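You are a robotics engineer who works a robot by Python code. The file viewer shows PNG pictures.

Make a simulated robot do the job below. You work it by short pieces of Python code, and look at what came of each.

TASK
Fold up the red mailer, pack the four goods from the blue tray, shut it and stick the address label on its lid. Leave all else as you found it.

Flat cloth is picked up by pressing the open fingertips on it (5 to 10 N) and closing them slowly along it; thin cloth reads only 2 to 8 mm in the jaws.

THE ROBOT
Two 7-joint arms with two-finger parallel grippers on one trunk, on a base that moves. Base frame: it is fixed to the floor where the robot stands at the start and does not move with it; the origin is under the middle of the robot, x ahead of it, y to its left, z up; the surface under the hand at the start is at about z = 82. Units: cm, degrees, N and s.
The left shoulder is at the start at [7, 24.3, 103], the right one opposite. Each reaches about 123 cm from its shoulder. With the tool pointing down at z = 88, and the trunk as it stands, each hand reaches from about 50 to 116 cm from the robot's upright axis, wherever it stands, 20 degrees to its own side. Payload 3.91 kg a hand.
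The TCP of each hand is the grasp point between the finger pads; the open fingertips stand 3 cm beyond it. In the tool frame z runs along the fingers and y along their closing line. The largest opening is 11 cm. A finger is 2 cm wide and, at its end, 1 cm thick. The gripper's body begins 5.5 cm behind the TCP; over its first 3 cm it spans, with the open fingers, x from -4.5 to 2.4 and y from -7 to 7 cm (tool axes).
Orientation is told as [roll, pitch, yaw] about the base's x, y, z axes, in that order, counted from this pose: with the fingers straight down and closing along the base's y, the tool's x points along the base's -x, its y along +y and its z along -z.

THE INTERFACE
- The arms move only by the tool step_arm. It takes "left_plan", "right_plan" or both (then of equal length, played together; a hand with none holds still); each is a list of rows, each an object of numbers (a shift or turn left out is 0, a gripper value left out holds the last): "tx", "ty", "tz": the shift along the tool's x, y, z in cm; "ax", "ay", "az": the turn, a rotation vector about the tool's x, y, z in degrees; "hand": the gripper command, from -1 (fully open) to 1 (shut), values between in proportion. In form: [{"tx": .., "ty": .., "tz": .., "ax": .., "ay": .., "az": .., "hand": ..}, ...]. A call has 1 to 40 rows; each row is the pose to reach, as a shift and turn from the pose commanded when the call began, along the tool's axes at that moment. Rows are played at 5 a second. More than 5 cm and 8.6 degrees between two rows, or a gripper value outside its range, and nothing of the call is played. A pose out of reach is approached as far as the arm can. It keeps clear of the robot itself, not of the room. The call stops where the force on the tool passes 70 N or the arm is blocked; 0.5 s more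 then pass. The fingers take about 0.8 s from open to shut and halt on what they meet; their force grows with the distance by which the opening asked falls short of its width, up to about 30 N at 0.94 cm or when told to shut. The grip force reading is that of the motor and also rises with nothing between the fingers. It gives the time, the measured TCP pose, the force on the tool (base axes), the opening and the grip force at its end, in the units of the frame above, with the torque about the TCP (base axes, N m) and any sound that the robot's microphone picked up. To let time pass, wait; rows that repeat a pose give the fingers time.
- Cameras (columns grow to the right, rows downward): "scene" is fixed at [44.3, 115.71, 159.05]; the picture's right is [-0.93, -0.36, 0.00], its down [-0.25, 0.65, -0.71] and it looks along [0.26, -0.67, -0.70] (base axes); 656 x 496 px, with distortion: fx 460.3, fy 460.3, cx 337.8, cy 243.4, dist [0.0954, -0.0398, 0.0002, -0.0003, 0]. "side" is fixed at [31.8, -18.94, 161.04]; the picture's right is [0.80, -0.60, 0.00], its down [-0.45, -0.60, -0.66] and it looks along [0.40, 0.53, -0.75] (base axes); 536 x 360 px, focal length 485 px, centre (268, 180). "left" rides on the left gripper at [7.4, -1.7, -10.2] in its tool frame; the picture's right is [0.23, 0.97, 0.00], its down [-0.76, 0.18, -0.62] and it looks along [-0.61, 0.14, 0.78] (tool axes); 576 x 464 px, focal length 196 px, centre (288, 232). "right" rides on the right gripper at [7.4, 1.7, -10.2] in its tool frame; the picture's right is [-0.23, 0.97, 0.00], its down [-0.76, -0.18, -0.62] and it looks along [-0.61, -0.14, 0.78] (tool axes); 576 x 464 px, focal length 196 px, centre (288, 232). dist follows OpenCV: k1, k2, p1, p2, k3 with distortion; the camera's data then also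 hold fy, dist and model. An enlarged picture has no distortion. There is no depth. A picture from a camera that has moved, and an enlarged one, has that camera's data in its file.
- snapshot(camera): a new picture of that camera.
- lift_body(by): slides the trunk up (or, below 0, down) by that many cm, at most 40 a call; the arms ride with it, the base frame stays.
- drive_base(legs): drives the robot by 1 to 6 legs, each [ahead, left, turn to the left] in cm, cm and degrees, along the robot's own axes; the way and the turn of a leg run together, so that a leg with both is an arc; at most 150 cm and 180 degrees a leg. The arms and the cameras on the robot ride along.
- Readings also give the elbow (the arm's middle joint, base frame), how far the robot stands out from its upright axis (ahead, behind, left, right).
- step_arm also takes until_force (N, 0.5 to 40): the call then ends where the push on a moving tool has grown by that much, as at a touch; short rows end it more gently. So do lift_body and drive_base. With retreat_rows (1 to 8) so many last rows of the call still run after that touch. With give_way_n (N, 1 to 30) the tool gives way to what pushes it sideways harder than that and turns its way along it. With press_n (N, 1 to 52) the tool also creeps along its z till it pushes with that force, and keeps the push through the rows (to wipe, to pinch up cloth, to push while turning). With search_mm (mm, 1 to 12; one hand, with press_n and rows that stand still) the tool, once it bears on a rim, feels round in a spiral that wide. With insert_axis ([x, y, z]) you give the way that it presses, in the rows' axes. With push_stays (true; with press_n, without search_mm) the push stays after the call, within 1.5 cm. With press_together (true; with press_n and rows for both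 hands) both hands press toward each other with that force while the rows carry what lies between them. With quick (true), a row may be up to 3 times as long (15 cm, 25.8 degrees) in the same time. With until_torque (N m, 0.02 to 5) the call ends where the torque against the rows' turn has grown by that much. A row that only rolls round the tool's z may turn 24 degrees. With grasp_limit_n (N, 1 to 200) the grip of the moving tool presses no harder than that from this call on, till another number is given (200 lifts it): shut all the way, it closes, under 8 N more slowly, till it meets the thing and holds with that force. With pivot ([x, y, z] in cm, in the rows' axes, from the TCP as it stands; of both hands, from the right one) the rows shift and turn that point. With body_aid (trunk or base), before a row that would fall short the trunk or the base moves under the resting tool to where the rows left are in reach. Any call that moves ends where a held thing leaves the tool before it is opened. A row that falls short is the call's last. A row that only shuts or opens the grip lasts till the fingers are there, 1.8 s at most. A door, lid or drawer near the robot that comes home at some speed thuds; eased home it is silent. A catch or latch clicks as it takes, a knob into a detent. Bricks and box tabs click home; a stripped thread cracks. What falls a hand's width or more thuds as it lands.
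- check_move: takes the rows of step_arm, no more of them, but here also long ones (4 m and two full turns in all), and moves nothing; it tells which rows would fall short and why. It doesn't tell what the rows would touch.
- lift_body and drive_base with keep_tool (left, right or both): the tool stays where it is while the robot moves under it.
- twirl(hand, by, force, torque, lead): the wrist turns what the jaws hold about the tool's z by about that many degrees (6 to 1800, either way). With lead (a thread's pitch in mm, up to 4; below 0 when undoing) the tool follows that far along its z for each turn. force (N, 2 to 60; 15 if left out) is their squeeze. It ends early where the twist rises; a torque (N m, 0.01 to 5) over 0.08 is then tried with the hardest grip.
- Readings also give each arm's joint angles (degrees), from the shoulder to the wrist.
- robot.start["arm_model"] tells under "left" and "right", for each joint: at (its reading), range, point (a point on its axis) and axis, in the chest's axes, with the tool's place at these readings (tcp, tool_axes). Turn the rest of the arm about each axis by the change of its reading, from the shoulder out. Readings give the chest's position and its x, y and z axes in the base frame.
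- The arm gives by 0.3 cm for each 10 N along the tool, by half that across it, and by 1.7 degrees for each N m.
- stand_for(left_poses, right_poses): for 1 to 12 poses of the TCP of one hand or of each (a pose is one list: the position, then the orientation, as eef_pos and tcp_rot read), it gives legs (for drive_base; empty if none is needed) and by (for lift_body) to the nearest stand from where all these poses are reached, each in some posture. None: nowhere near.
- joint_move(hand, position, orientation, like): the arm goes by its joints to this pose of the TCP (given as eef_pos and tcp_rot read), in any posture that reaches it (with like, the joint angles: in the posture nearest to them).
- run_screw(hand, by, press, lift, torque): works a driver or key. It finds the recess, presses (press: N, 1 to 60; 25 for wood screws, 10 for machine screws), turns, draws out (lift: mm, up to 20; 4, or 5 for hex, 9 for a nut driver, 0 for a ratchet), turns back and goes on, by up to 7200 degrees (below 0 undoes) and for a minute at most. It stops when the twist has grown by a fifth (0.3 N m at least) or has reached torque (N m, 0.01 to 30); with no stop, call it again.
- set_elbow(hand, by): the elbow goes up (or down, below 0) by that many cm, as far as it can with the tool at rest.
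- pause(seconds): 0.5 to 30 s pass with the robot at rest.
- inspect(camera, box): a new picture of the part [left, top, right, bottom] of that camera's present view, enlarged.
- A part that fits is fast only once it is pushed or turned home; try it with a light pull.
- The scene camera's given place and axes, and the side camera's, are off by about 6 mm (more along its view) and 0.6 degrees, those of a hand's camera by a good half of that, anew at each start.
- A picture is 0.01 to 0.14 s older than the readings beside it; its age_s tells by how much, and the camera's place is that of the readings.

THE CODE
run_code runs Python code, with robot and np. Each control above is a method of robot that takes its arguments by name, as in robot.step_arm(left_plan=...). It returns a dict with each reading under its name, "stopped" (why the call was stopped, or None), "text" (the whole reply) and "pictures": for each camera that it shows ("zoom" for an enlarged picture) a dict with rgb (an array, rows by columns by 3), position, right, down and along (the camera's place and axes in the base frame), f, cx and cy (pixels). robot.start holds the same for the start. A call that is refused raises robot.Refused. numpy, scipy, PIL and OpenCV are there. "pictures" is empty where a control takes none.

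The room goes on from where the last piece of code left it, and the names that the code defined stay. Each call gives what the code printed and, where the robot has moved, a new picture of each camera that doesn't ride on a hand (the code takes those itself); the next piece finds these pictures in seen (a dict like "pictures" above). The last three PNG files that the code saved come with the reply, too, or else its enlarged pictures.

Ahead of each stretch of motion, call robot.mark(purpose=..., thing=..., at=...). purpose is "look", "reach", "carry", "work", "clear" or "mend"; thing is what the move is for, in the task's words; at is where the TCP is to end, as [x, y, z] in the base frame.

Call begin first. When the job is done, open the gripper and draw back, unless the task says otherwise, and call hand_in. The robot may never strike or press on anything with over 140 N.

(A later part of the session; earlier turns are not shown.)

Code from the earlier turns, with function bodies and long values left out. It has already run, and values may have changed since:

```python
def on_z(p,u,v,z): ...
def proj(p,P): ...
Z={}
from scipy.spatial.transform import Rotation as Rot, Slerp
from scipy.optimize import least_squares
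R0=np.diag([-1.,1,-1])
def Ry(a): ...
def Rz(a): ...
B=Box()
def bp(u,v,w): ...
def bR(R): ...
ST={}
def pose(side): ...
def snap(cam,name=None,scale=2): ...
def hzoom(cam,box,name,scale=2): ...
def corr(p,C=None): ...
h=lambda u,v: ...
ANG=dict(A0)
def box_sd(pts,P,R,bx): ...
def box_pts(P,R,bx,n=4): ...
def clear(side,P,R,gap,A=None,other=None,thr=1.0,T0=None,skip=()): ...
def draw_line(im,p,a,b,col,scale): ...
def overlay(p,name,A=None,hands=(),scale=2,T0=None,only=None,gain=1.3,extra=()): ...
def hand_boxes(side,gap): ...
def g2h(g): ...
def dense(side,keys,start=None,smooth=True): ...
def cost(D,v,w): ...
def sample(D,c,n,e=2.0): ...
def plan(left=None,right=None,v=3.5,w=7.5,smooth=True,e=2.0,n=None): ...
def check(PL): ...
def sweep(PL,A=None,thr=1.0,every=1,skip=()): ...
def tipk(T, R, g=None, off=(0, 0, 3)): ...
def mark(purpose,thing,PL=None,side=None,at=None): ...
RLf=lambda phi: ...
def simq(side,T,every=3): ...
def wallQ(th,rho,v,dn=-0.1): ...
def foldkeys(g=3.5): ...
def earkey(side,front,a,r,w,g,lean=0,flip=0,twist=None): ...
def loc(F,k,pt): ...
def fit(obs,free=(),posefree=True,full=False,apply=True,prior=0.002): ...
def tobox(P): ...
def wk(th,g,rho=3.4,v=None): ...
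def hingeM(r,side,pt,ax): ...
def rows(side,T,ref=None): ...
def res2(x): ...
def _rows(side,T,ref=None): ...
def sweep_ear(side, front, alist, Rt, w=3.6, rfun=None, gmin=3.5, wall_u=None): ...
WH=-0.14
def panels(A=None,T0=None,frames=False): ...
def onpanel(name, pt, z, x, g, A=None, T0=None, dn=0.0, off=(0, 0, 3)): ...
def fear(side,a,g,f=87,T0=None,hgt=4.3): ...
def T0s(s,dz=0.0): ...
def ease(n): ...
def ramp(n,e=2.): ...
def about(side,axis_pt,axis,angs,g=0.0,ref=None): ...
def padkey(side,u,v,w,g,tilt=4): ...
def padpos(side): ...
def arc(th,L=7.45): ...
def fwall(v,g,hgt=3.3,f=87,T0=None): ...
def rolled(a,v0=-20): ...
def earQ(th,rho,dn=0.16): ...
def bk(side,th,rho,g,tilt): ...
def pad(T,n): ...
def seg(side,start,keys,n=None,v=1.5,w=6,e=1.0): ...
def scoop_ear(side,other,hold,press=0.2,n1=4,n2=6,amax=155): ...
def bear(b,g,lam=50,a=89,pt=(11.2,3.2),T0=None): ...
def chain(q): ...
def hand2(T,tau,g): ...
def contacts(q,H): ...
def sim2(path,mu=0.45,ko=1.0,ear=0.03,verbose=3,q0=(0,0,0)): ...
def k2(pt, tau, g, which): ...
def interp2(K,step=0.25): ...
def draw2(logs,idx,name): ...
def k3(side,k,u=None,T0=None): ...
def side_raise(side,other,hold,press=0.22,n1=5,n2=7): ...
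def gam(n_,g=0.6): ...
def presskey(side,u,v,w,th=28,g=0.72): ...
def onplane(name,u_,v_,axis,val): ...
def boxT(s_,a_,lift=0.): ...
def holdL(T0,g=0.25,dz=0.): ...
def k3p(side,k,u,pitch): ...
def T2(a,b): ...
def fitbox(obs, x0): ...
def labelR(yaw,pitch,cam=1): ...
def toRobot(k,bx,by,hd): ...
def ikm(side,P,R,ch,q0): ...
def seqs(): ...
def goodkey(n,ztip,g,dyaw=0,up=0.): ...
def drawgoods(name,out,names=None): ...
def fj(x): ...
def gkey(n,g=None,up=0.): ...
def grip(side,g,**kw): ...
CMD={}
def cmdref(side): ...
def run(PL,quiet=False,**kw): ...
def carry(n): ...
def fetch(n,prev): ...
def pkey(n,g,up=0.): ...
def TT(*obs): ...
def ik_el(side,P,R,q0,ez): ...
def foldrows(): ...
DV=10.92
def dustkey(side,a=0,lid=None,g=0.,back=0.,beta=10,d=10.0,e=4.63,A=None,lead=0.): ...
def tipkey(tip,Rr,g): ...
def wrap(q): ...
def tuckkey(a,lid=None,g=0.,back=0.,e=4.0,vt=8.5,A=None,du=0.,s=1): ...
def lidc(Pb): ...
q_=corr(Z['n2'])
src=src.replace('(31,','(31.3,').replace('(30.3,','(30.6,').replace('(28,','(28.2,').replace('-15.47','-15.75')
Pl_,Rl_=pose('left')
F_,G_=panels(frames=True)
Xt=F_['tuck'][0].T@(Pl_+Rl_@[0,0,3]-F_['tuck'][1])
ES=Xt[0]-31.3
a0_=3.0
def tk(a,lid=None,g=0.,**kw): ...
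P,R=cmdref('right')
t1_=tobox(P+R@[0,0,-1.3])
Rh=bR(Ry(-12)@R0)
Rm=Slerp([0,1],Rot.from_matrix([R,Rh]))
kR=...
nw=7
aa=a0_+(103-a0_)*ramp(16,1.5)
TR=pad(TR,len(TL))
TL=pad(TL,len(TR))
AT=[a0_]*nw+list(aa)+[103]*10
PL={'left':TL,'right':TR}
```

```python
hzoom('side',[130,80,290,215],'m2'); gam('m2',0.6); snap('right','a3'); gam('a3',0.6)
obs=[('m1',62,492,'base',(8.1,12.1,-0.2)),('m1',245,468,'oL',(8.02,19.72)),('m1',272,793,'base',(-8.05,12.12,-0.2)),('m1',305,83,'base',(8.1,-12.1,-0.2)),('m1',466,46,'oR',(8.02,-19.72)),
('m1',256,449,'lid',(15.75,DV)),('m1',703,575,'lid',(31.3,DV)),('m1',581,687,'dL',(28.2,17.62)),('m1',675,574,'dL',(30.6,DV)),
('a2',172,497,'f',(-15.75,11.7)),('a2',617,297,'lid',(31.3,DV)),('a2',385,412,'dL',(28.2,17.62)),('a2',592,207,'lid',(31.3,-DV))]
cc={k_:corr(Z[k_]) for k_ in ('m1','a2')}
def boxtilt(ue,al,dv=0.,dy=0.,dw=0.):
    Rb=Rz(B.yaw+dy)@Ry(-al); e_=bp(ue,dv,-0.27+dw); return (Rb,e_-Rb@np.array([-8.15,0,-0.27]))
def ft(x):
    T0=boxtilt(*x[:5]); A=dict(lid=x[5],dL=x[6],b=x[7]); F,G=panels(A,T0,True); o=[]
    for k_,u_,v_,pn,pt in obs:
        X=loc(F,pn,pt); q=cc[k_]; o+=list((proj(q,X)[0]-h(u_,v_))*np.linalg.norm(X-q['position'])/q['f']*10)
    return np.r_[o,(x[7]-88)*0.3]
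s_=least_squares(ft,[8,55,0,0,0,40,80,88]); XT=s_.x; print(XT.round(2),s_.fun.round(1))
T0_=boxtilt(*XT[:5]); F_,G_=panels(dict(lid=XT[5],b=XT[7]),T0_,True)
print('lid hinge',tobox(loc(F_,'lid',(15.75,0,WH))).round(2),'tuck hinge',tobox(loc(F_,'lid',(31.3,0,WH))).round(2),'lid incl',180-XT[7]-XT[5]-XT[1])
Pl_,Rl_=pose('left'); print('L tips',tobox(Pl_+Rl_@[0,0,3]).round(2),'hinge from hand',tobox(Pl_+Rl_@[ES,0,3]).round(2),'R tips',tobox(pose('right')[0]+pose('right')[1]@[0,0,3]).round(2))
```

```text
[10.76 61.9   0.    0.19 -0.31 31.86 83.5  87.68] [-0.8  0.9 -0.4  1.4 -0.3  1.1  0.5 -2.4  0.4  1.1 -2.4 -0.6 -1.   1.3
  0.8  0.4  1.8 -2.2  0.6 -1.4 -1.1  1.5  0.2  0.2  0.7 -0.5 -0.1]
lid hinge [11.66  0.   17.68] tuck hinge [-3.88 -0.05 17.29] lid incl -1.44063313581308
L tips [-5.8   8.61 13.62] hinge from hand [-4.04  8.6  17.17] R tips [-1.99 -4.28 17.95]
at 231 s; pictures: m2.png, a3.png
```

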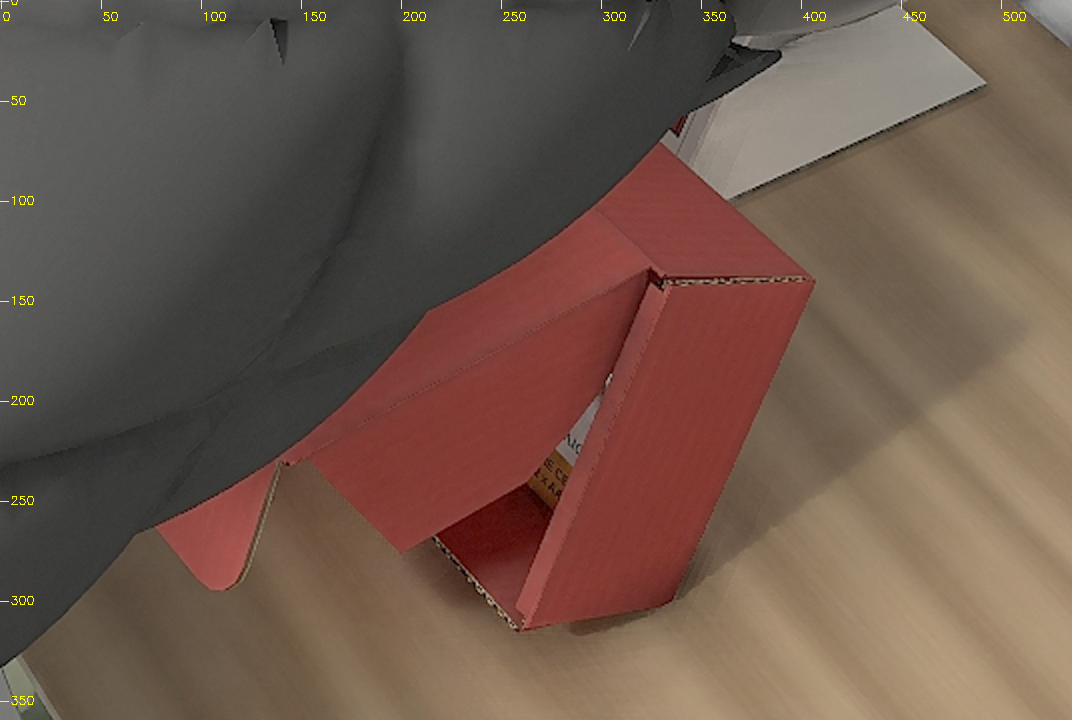

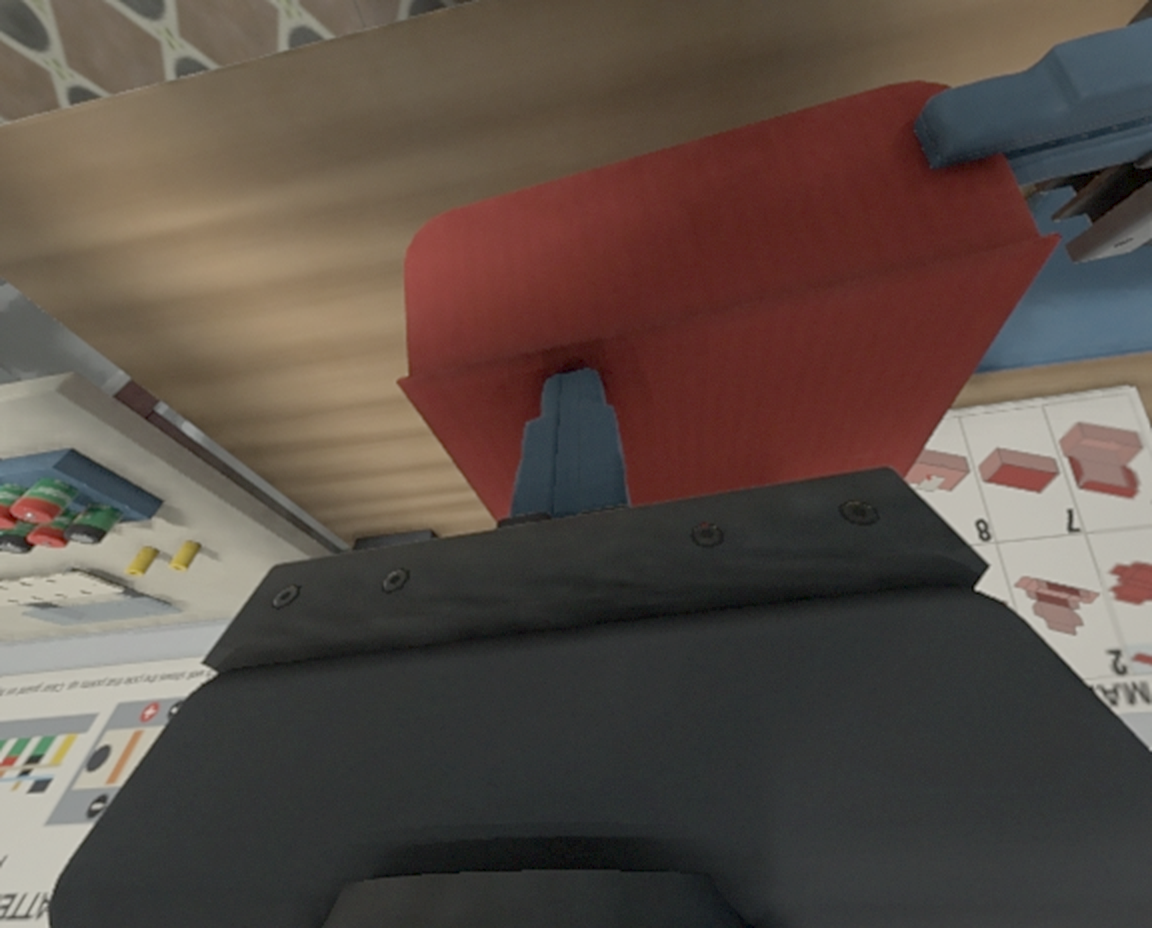

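```python
from scipy.interpolate import PchipInterpolator as PCH
p=corr(Z['m2']); print('card foot',on_z(p,*h(985,85),78.1).round(1),on_z(p,*h(735,198),78.1).round(1))
p=corr(Z['d3']); print('card corners',on_z(p,*h(870,378),78.1).round(1),on_z(p,*h(464,972),78.1).round(1))
tiltA=PCH([0,1],[XT[1],0]); ueA=PCH([0,0.36,0.6,1],[XT[0],XT[0],9.3,4.2]); dvA=PCH([0,0.22,0.9,1],[0,0,-6.8,-7]); 
lam0=-1.44; lam1=38.5
def stateA(s_):
    al=float(tiltA(s_)); lam=lam0+(lam1-lam0)*s_; b_=XT[7]+(89.3-XT[7])*s_
    T0=boxtilt(float(ueA(s_)),al,float(dvA(s_)),XT[3]*(1-s_),XT[4]*(1-s_)); lid=180-b_-(lam+al)
    return T0,dict(b=b_,lid=lid,tuck=64.2+lam)
def tkT(T0,A,g=0.,back=0.,du=0.): return onpanel('tuck',(31.3+ES,8.55),np.array([0,-1.,0]),np.array([-1.,0,0]),g,A=A,T0=T0,off=(0,0,3+back),dn=du)
def lidpress(T0,A,d=9.,v=-2.,up=0.,pitch=-10,g=0.):
    F,G=panels(A,T0,True); X=loc(F,'lid',(15.75+d,v,WH-0.135-up)); R=bR(Ry(pitch)@R0)
    return (X-R@np.array([0.93,0,2.95]),R,g)
T0_,A_=stateA(0); k0=tkT(T0_,A_); dP=cmdref('left')[0]-k0[0]; print('start mismatch',dP.round(2),np.degrees(Rot.from_matrix(k0[1].T@cmdref('left')[1]).magnitude()).round(2))
oR=cmdref('right')[0]-pose('right')[0]; print('R cmd-measured',oR.round(2))
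CMD['right']=(pose('right')[0],cmdref('right')[1])
r0=(*cmdref('right'),0.)
TR0=seg('right',r0,[lidpress(T0_,A_,d=11.8,v=-3.2,up=0.7),lidpress(T0_,A_,up=0.3),lidpress(T0_,A_,up=0.0)],n=4,e=0.7)
ss=ramp(20,2); SA=[stateA(s_) for s_ in ss]
TL=[(*cmdref('left'),0.)]*4+[(lambda k:(k[0]+dP*(1-s_),k[1],0.))(tkT(*a_)) for a_,s_ in zip(SA,ss)]
TR=TR0+[lidpress(*a_,up=-0.12*s_) for a_,s_ in zip(SA,ss)]
PL={'left':TL,'right':TR}; check(PL)
for i in range(0,20,2):
    T0,A=SA[i+1]; F,G=panels(A,T0,True); e_=loc(F,'base',(8.2,12.15,-0.27))
    print(i+1,{k:round(v) for k,v in A.items()},'backleft',e_.round(1),'L',TL[i+5][0].round(1),'R',TR[i+5][0].round(1),clear('right',*TR[i+5],A=A,T0=T0,thr=0.8,other=('left',*TL[i+5]),skip=('lid',)),clear('left',*TL[i+5],A=A,T0=T0,thr=0.5,skip=('tuck',)))
T1_,A1_=SA[-1]
check({'left':TL+[tkT(T1_,{**A1_,'lid':l_}) for l_ in (56,60,64,67,69.5)]})
```

```text
card foot [99.1 58.4 78.1] [84.2 59.1 78.1]
card corners [80.3 58.7 78.1] [ 82.2 100.9  78.1]
start mismatch [-0.09  0.   -0.08] 0.35
R cmd-measured [-0.01  0.27  0.25]
24 rows: every row is in reach
1 {'b': 88, 'lid': 33, 'tuck': 65} backleft [75.6 64.4 91.6] L [51.7 63.4 92.4] R [60.7 50.  99.2] [] []
3 {'b': 88, 'lid': 35, 'tuck': 69} backleft [77.2 64.5 90.5] L [53.9 63.4 93.3] R [62.9 50.  99.5] [] []
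5 {'b': 88, 'lid': 38, 'tuck': 74} backleft [78.7 64.4 89.3] L [56.2 63.3 93.9] R [65.1 49.9 99.6] [] []
7 {'b': 88, 'lid': 40, 'tuck': 78} backleft [80.  63.6 87.8] L [58.4 62.5 94.2] R [67.2 49.2 99.4] [] []
9 {'b': 88, 'lid': 42, 'tuck': 83} backleft [80.5 62.2 86.2] L [60.  61.2 94.3] R [68.7 47.8 99. ] [] []
11 {'b': 89, 'lid': 44, 'tuck': 87} backleft [80.5 60.6 84.5] L [61.3 59.7 94.2] R [69.8 46.3 98.3] [] []
13 {'b': 89, 'lid': 47, 'tuck': 92} backleft [80.2 59.1 82.7] L [62.3 58.2 93.8] R [70.6 44.8 97.4] [] []
15 {'b': 89, 'lid': 49, 'tuck': 96} backleft [79.3 58.  80.9] L [62.9 57.1 93.2] R [70.9 43.7 96.4] [] ['tip-1/dL:0.4']
17 {'b': 89, 'lid': 51, 'tuck': 100} backleft [77.9 57.5 78.9] L [63.1 56.7 92.4] R [70.8 43.3 95.1] [] ['tip-1/dL:0.2', 'fin-1/dL:0.5']
19 {'b': 89, 'lid': 52, 'tuck': 103} backleft [77.  57.4 78. ] L [63.1 56.6 91.9] R [70.6 43.2 94.5] [] ['tip-1/dL:0.0', 'fin-1/dL:0.5']
29 rows: every row is in reach
at 231 s; pictures: scene, side
```

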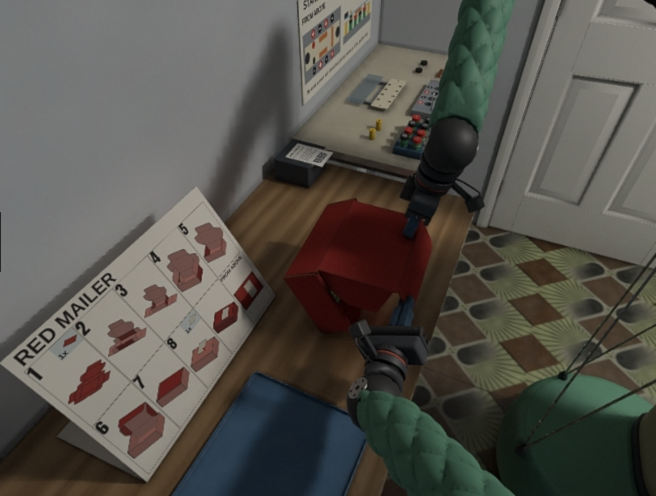

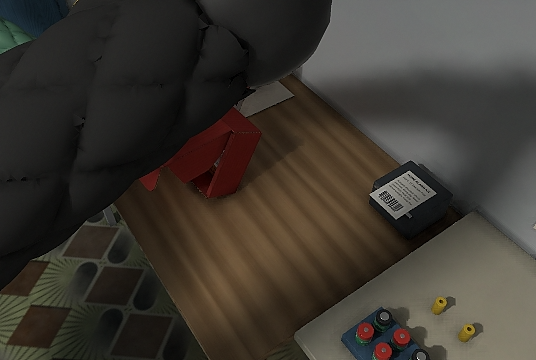

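```python
PA=PL; n1=12
mark('mend','red mailer, set back down on its floor',PA,'left')
r=run({s_:PA[s_][:n1] for s_ in PA})
T0,A=SA[n1-5]
hzoom('scene',[270,170,460,370],'m1'); overlay(Z['m1'],'o1',A=A,T0=T0,gain=1.7,only=('lid','tuck','dL','oL','f','b'))
```

```text
t 234.4 stopped: None
  left [58.39, 62.58, 94.0] [89.2, 64.0, -179.8] F [-1.0, -0.3, 0.5] T [0.16, 0.26, -0.09] w 0.18 g 30.1 q [90, 64, -124, 103, -162, -55, 74] el [24, 106, 123]
  right [67.29, 49.44, 99.8] [-0.1, -10.2, 1.2] F [1.1, 0.3, 3.9] T [-0.02, -0.04, -0.01] w 0.0 g 20.9 q [110, 7, -121, 94, -82, 60, -99] el [49, 6, 142]
  >> left joints allow a turn about the tool's z of: [240.0, -110.0] | right joints allow a turn about the tool's z of: [290.0, -70.0]
  off left [-0.01  0.04 -0.22] 0.5
  off right [0.07 0.28 0.41] 0.3
at 234 s; pictures: scene, side, m1.png, o1.png
```

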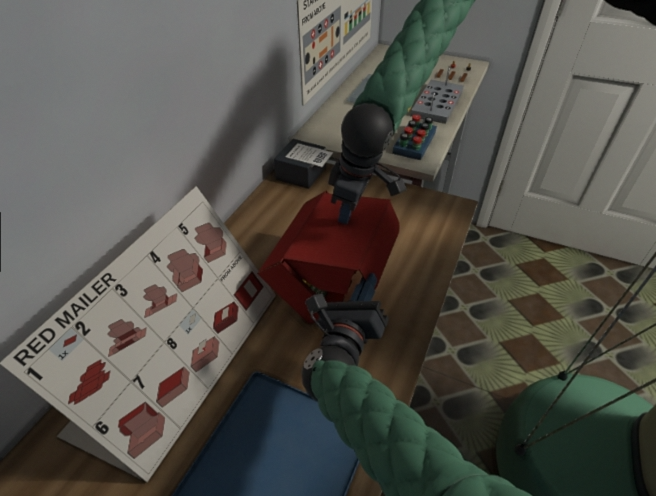

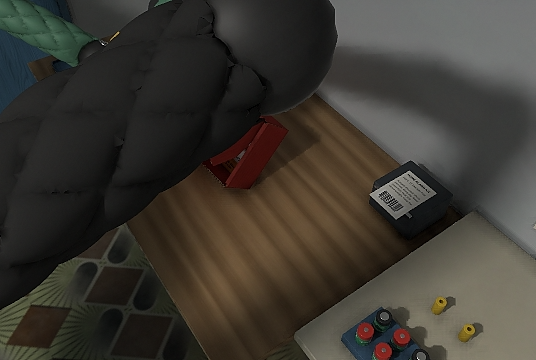

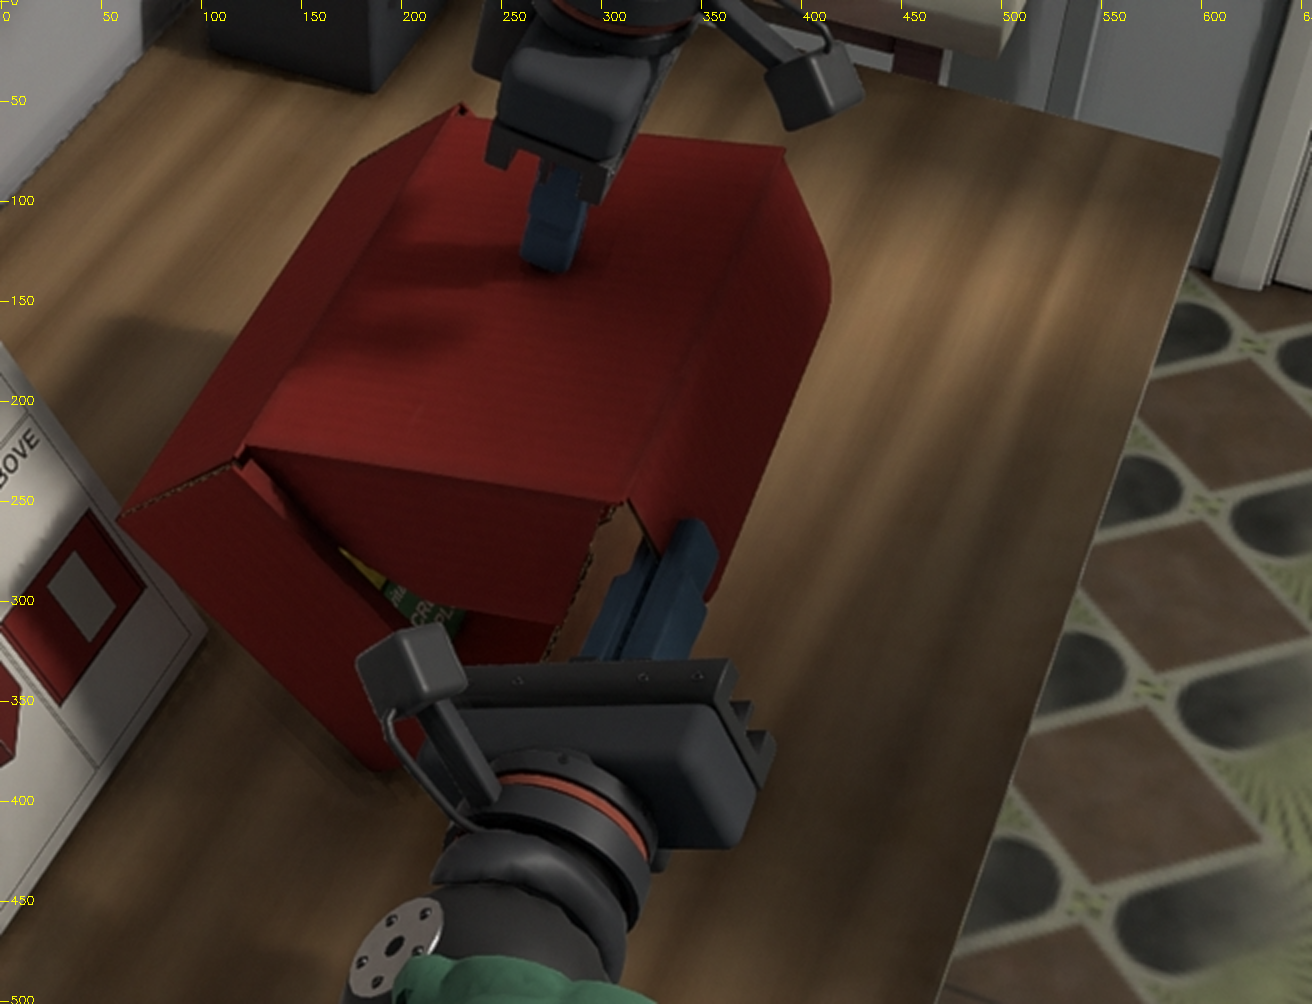

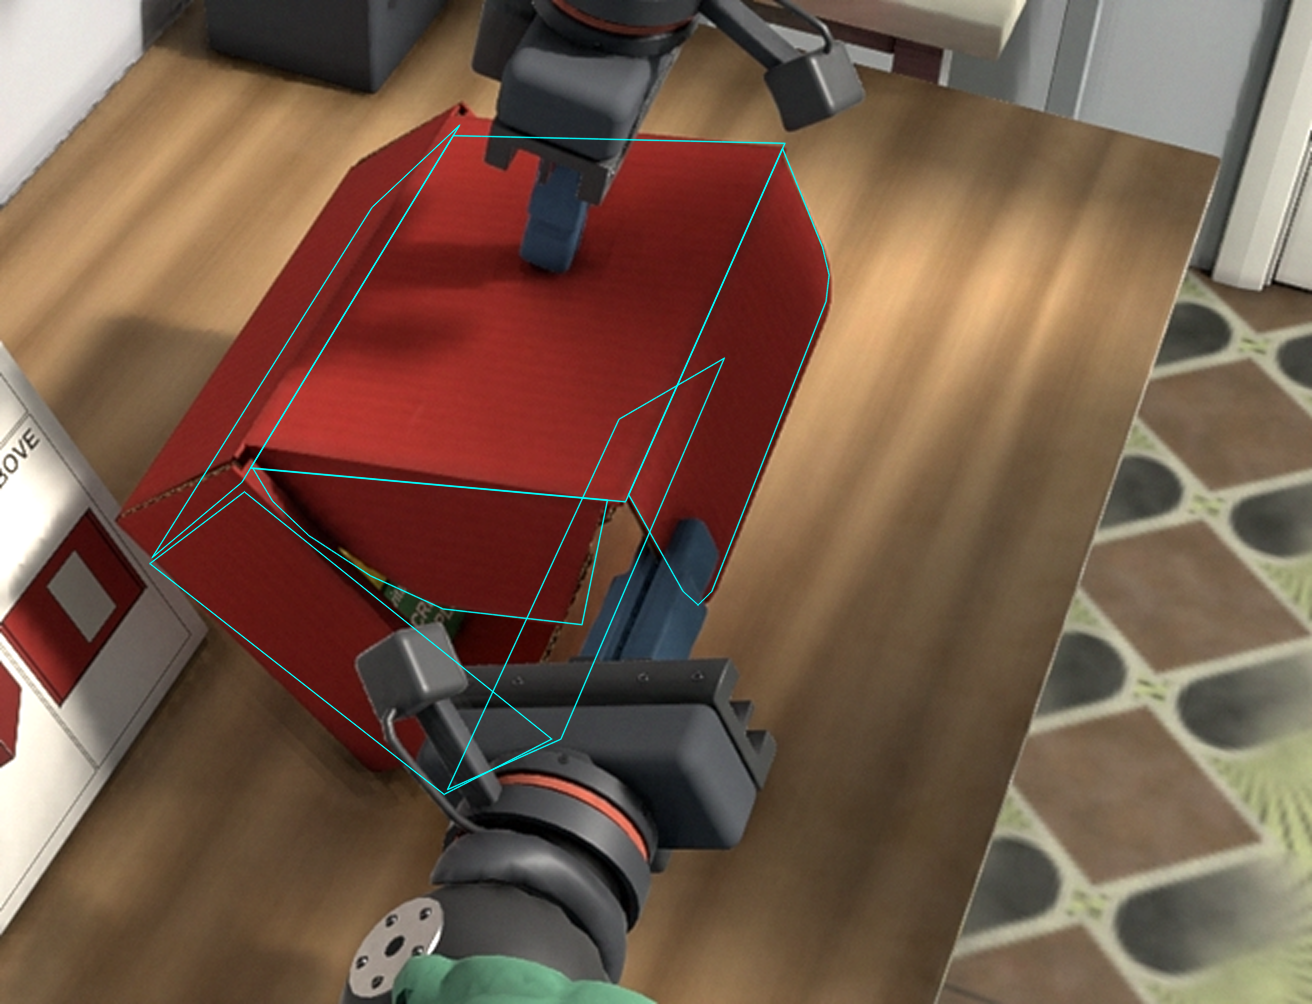

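```python
obs=[('m1',117,519,'base',(8.1,12.1,-0.2)),('m1',236,462,'oL',(8.02,19.72)),('m1',373,771,'base',(-8.05,12.12,-0.2)),('m1',352,168,'base',(8.1,-12.1,-0.2)),('m1',463,103,'oR',(8.02,-19.72)),
('m1',249,447,'lid',(15.75,DV)),('m1',626,501,'lid',(31.3,DV)),('m1',785,148,'lid',(31.3,-DV))]
hzoom('side',[190,100,310,200],'m2'); gam('m2',0.6)
cc={k_:corr(Z[k_]) for k_ in ('m1','m2')}
def ft2(x): return np.r_[ft(x),(x[6]-83)*0.1,(x[4]+0.25)*10]
s_=least_squares(ft2,[14,48,-1,0,-0.2,35,83,88]); XT2=s_.x; print(XT2.round(2),s_.fun.round(1))
T0_=boxtilt(*XT2[:5]); F_,G_=panels(dict(lid=XT2[5],b=XT2[7]),T0_,True)
print('lid hinge',tobox(loc(F_,'lid',(15.75,0,WH))).round(2),'tuck hinge',tobox(loc(F_,'lid',(31.3,0,WH))).round(2),'lid incl',180-XT2[7]-XT2[5]-XT2[1],'backleft',loc(F_,'base',(8.2,12.15,-0.27)).round(1))
Pl_,Rl_=pose('left'); Pr_,Rr_=pose('right'); print('hinge from hand',tobox(Pl_+Rl_@[ES,0,3]).round(2),'R tip edge in lid coords',(F_['lid'][0].T@(Pr_+Rr_@[0.93,0,2.95]-F_['lid'][1])).round(2))
print('plan was',SA[n1-5][1],tobox(loc(panels(SA[n1-5][1],SA[n1-5][0],True)[0],'lid',(15.75,0,WH))).round(2))
```

```text
[13.81 47.14 -1.26 -0.32 -0.34 32.88 83.   89.73] [-0.8  0.   0.2  0.5  1.5  0.4 -0.1 -2.5 -0.5  0.7 -1.1  0.2 -0.3  0.7
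  1.2 -0.7  0.5  0.  -0.9]
lid hinge [19.14 -1.29 16.62] tuck hinge [ 3.84 -1.2  19.38] lid incl 10.251718796307287 backleft [81.3 63.2 89.6]
hinge from hand [ 3.76  7.59 19.29] R tip edge in lid coords [24.77 -1.45 -0.41]
plan was {'b': np.float64(88.3080710523892), 'lid': np.float64(39.77091721516331), 'tuck': np.float64(78.29222222222222)} [18.93 -0.94 15.79]
at 234 s; pictures: m2.png
```

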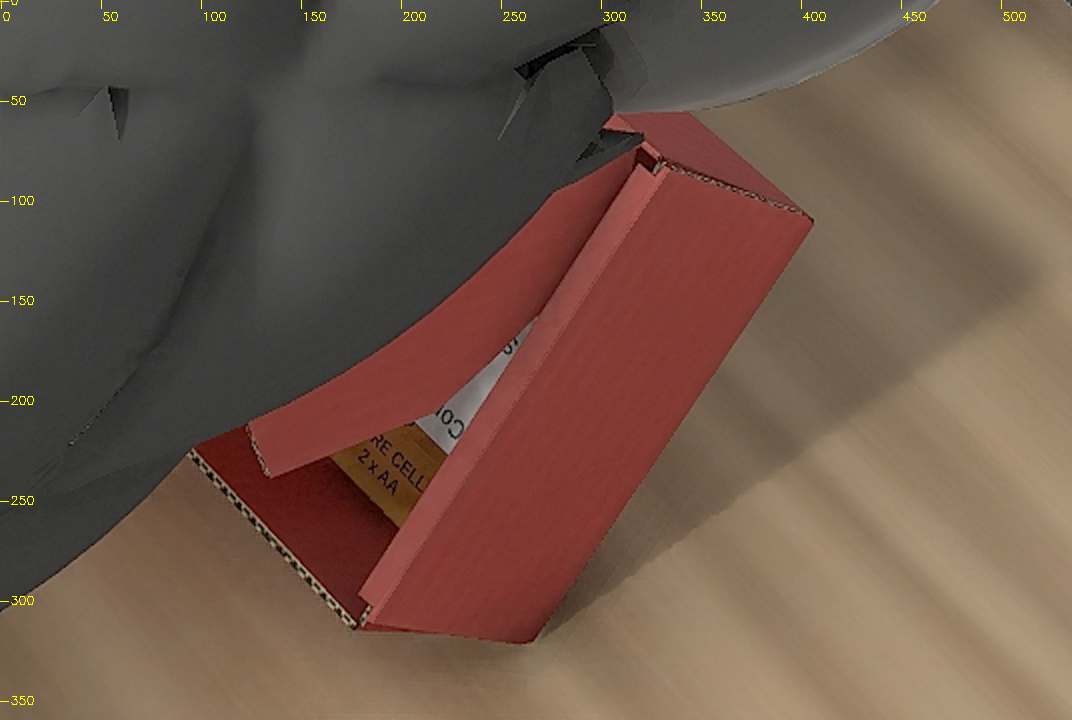

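```python
ueA=PCH([0,0.12,0.3,0.65,1],[XT2[0],XT2[0]-0.35,12.0,8.6,4.6]); dvA=PCH([0,0.25,0.5,1],[XT2[2],-6.0,-8.2,-8.6])
lam0=10.25; lam1=38.0
def stateA(s_):
    al=XT2[1]*(1-s_); lam=lam0+(lam1-lam0)*s_; b_=89.6
    T0=boxtilt(float(ueA(s_)),al,float(dvA(s_)),XT2[3]*(1-s_),XT2[4]*(1-s_)); lid=180-b_-(lam+al)
    return T0,dict(b=b_,lid=lid,tuck=64.4+lam)
T0_,A_=stateA(0); dL_=cmdref('left')[0]-tkT(T0_,A_)[0]; dR_=cmdref('right')[0]-lidpress(T0_,A_,v=-1.45)[0]; print(dL_.round(2),dR_.round(2))
ss=ramp(17,2.5); SA=[stateA(s_) for s_ in ss]
TL=[(lambda k:(k[0]+dL_,k[1],0.))(tkT(*a_)) for a_ in SA]
TR=[(lambda k:(k[0]+dR_,k[1],0.))(lidpress(*a_,v=-1.45,up=-0.2*s_)) for a_,s_ in zip(SA,ss)]
PL={'left':TL,'right':TR}; check(PL)
for i in range(0,17,2):
    T0,A=SA[i]; F,G=panels(A,T0,True); e_=loc(F,'base',(8.2,12.15,-0.27))
    print(i,{k:round(v) for k,v in A.items()},'backleft',e_.round(1),'face',round(80.3+0.43*(e_[2]-78),1),'L',TL[i][0].round(1))
T1_,A1_=SA[-1]
check({'left':TL+[tkT(T1_,{**A1_,'lid':l_}) for l_ in (56,60,64,67,69.5)]})
mark('mend','red mailer, set back down on its floor',PL,'left')
r=run(PL)
hzoom('scene',[265,160,455,360],'m1'); overlay(Z['m1'],'o1',A=A1_,T0=T1_,gain=1.7,only=('lid','tuck','dL','oL','f','b'))
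snap('left','a2'); gam('a2',0.55)
```

```text
[-0.17  0.21  0.14] [-0.08 -0.27 -0.29]
17 rows: every row is in reach
0 {'b': 90, 'lid': 33, 'tuck': 75} backleft [81.5 62.7 89.4] face 85.2 L [58.7 62.1 94.3]
2 {'b': 90, 'lid': 35, 'tuck': 78} backleft [82.2 60.6 88.5] face 84.8 L [59.9 59.9 94.5]
4 {'b': 90, 'lid': 38, 'tuck': 82} backleft [82.3 58.4 87.1] face 84.2 L [61.  57.7 94.7]
6 {'b': 90, 'lid': 41, 'tuck': 86} backleft [82.  56.9 85.6] face 83.6 L [61.9 56.2 94.6]
8 {'b': 90, 'lid': 43, 'tuck': 89} backleft [81.5 56.2 83.9] face 82.8 L [62.5 55.6 94.3]
10 {'b': 90, 'lid': 46, 'tuck': 93} backleft [80.6 56.  82.2] face 82.1 L [63.  55.4 93.8]
12 {'b': 90, 'lid': 49, 'tuck': 97} backleft [79.5 55.9 80.4] face 81.3 L [63.3 55.3 93.1]
14 {'b': 90, 'lid': 51, 'tuck': 101} backleft [78.1 55.9 78.8] face 80.6 L [63.3 55.2 92.3]
16 {'b': 90, 'lid': 52, 'tuck': 102} backleft [77.4 55.8 78. ] face 80.3 L [63.2 55.2 91.9]
22 rows: every row is in reach
t 238.2 stopped: None
  left [63.18, 55.19, 91.8] [89.8, 63.7, -179.7] F [-1.8, 1.3, -0.1] T [0.08, 0.28, -0.17] w 0.18 g 30.0 q [86, 55, -121, 98, -158, -52, 72] el [31, 101, 121]
  right [70.92, 41.98, 94.54] [-0.1, -10.5, 1.1] F [3.8, -0.5, 4.4] T [0.01, -0.08, 0.01] w 0.0 g 20.7 q [107, 12, -124, 94, -85, 57, -103] el [49, 1, 138]
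  >> left joints allow a turn about the tool's z of: [240.0, -110.0] | right joints allow a turn about the tool's z of: [280.0, -60.0]
  off left [-0.06 -0.03 -0.14] 0.9
  off right [0.14 0.12 0.49] 0.5
at 238 s; pictures: scene, side, m1.png, o1.png, a2.png
```

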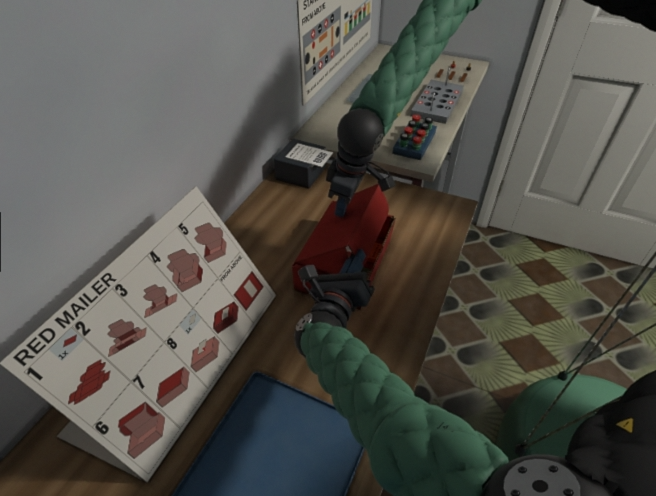

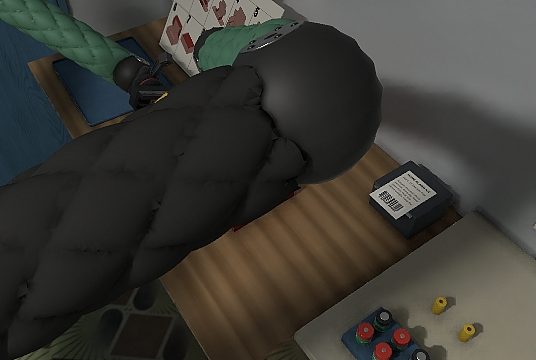

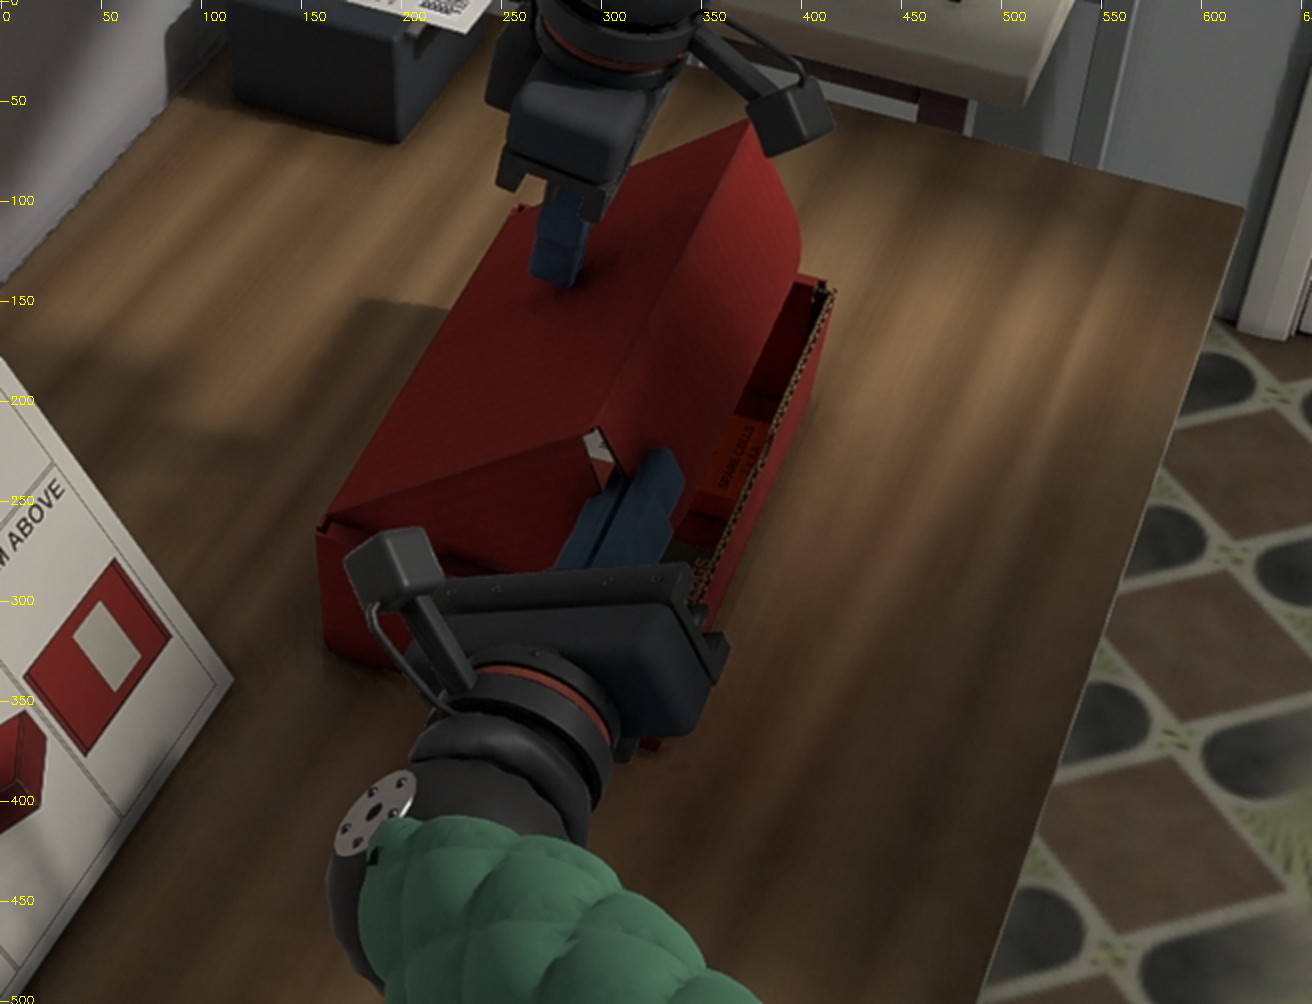

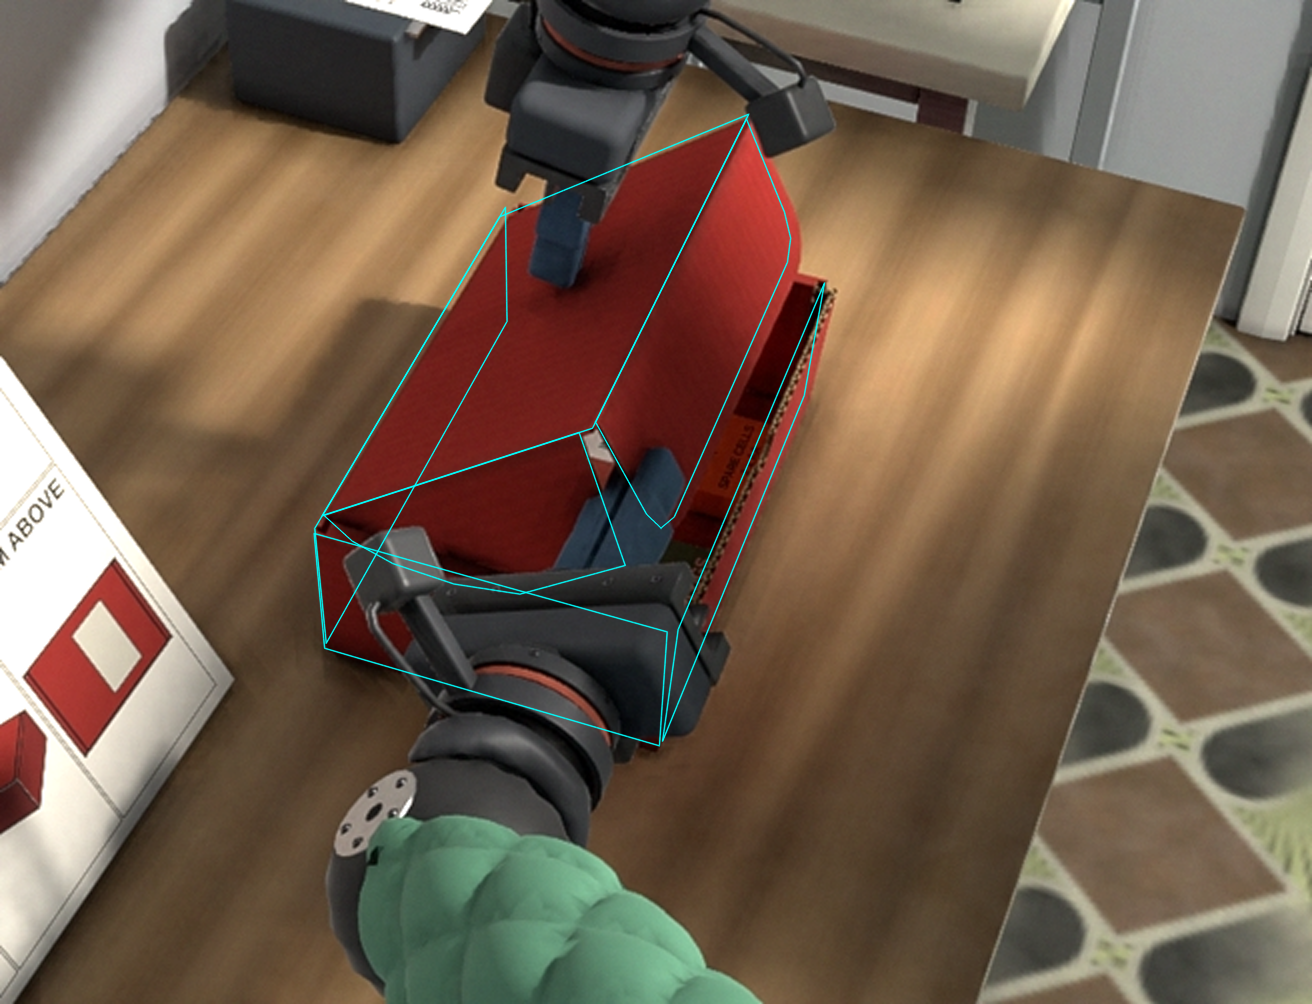

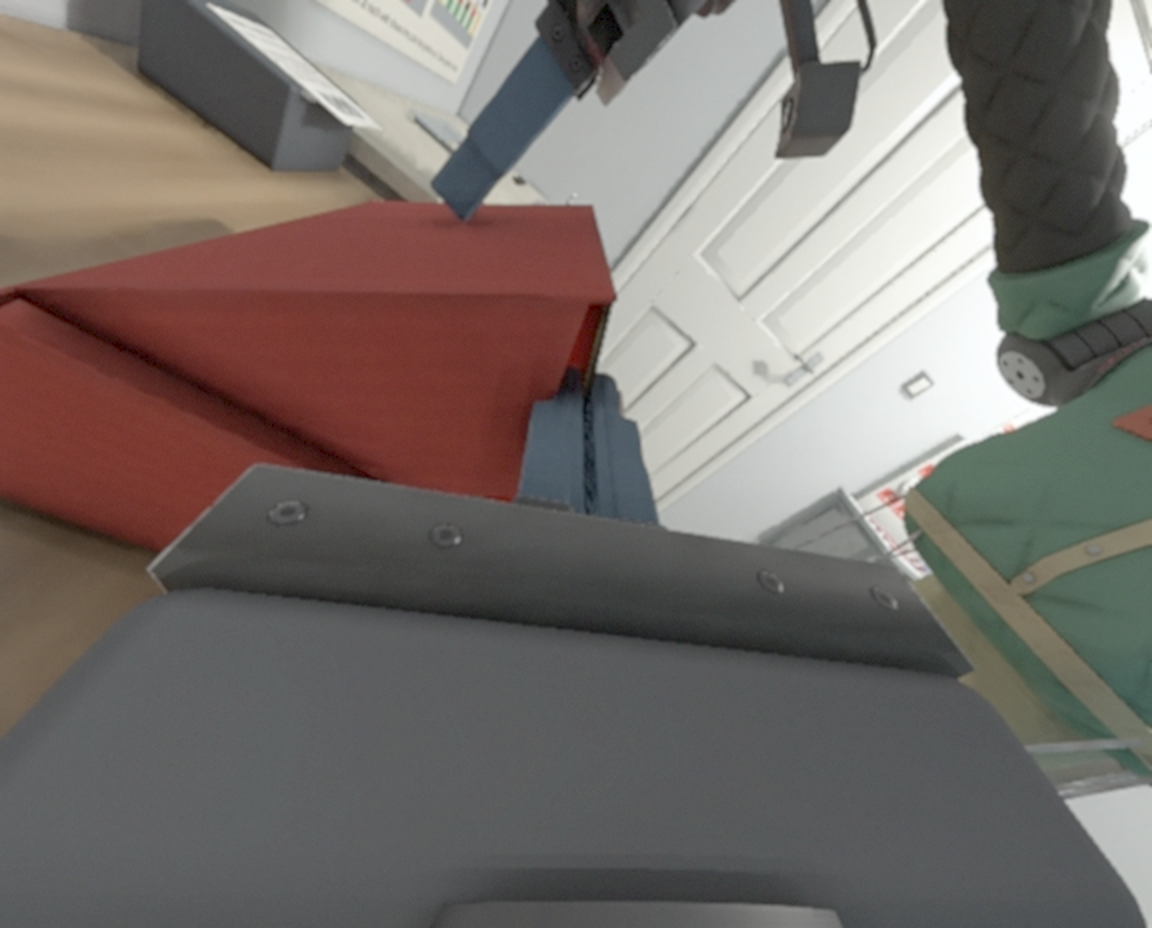

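```python
hzoom('scene',[335,180,410,300],'m4'); gam('m4',0.45)
snap('right','a3'); gam('a3',0.55)
hzoom('left',[245,90,345,215],'n2'); gam('n2',0.55)
```

```text
at 238 s; pictures: m4.png, a3.png, n2.png
```

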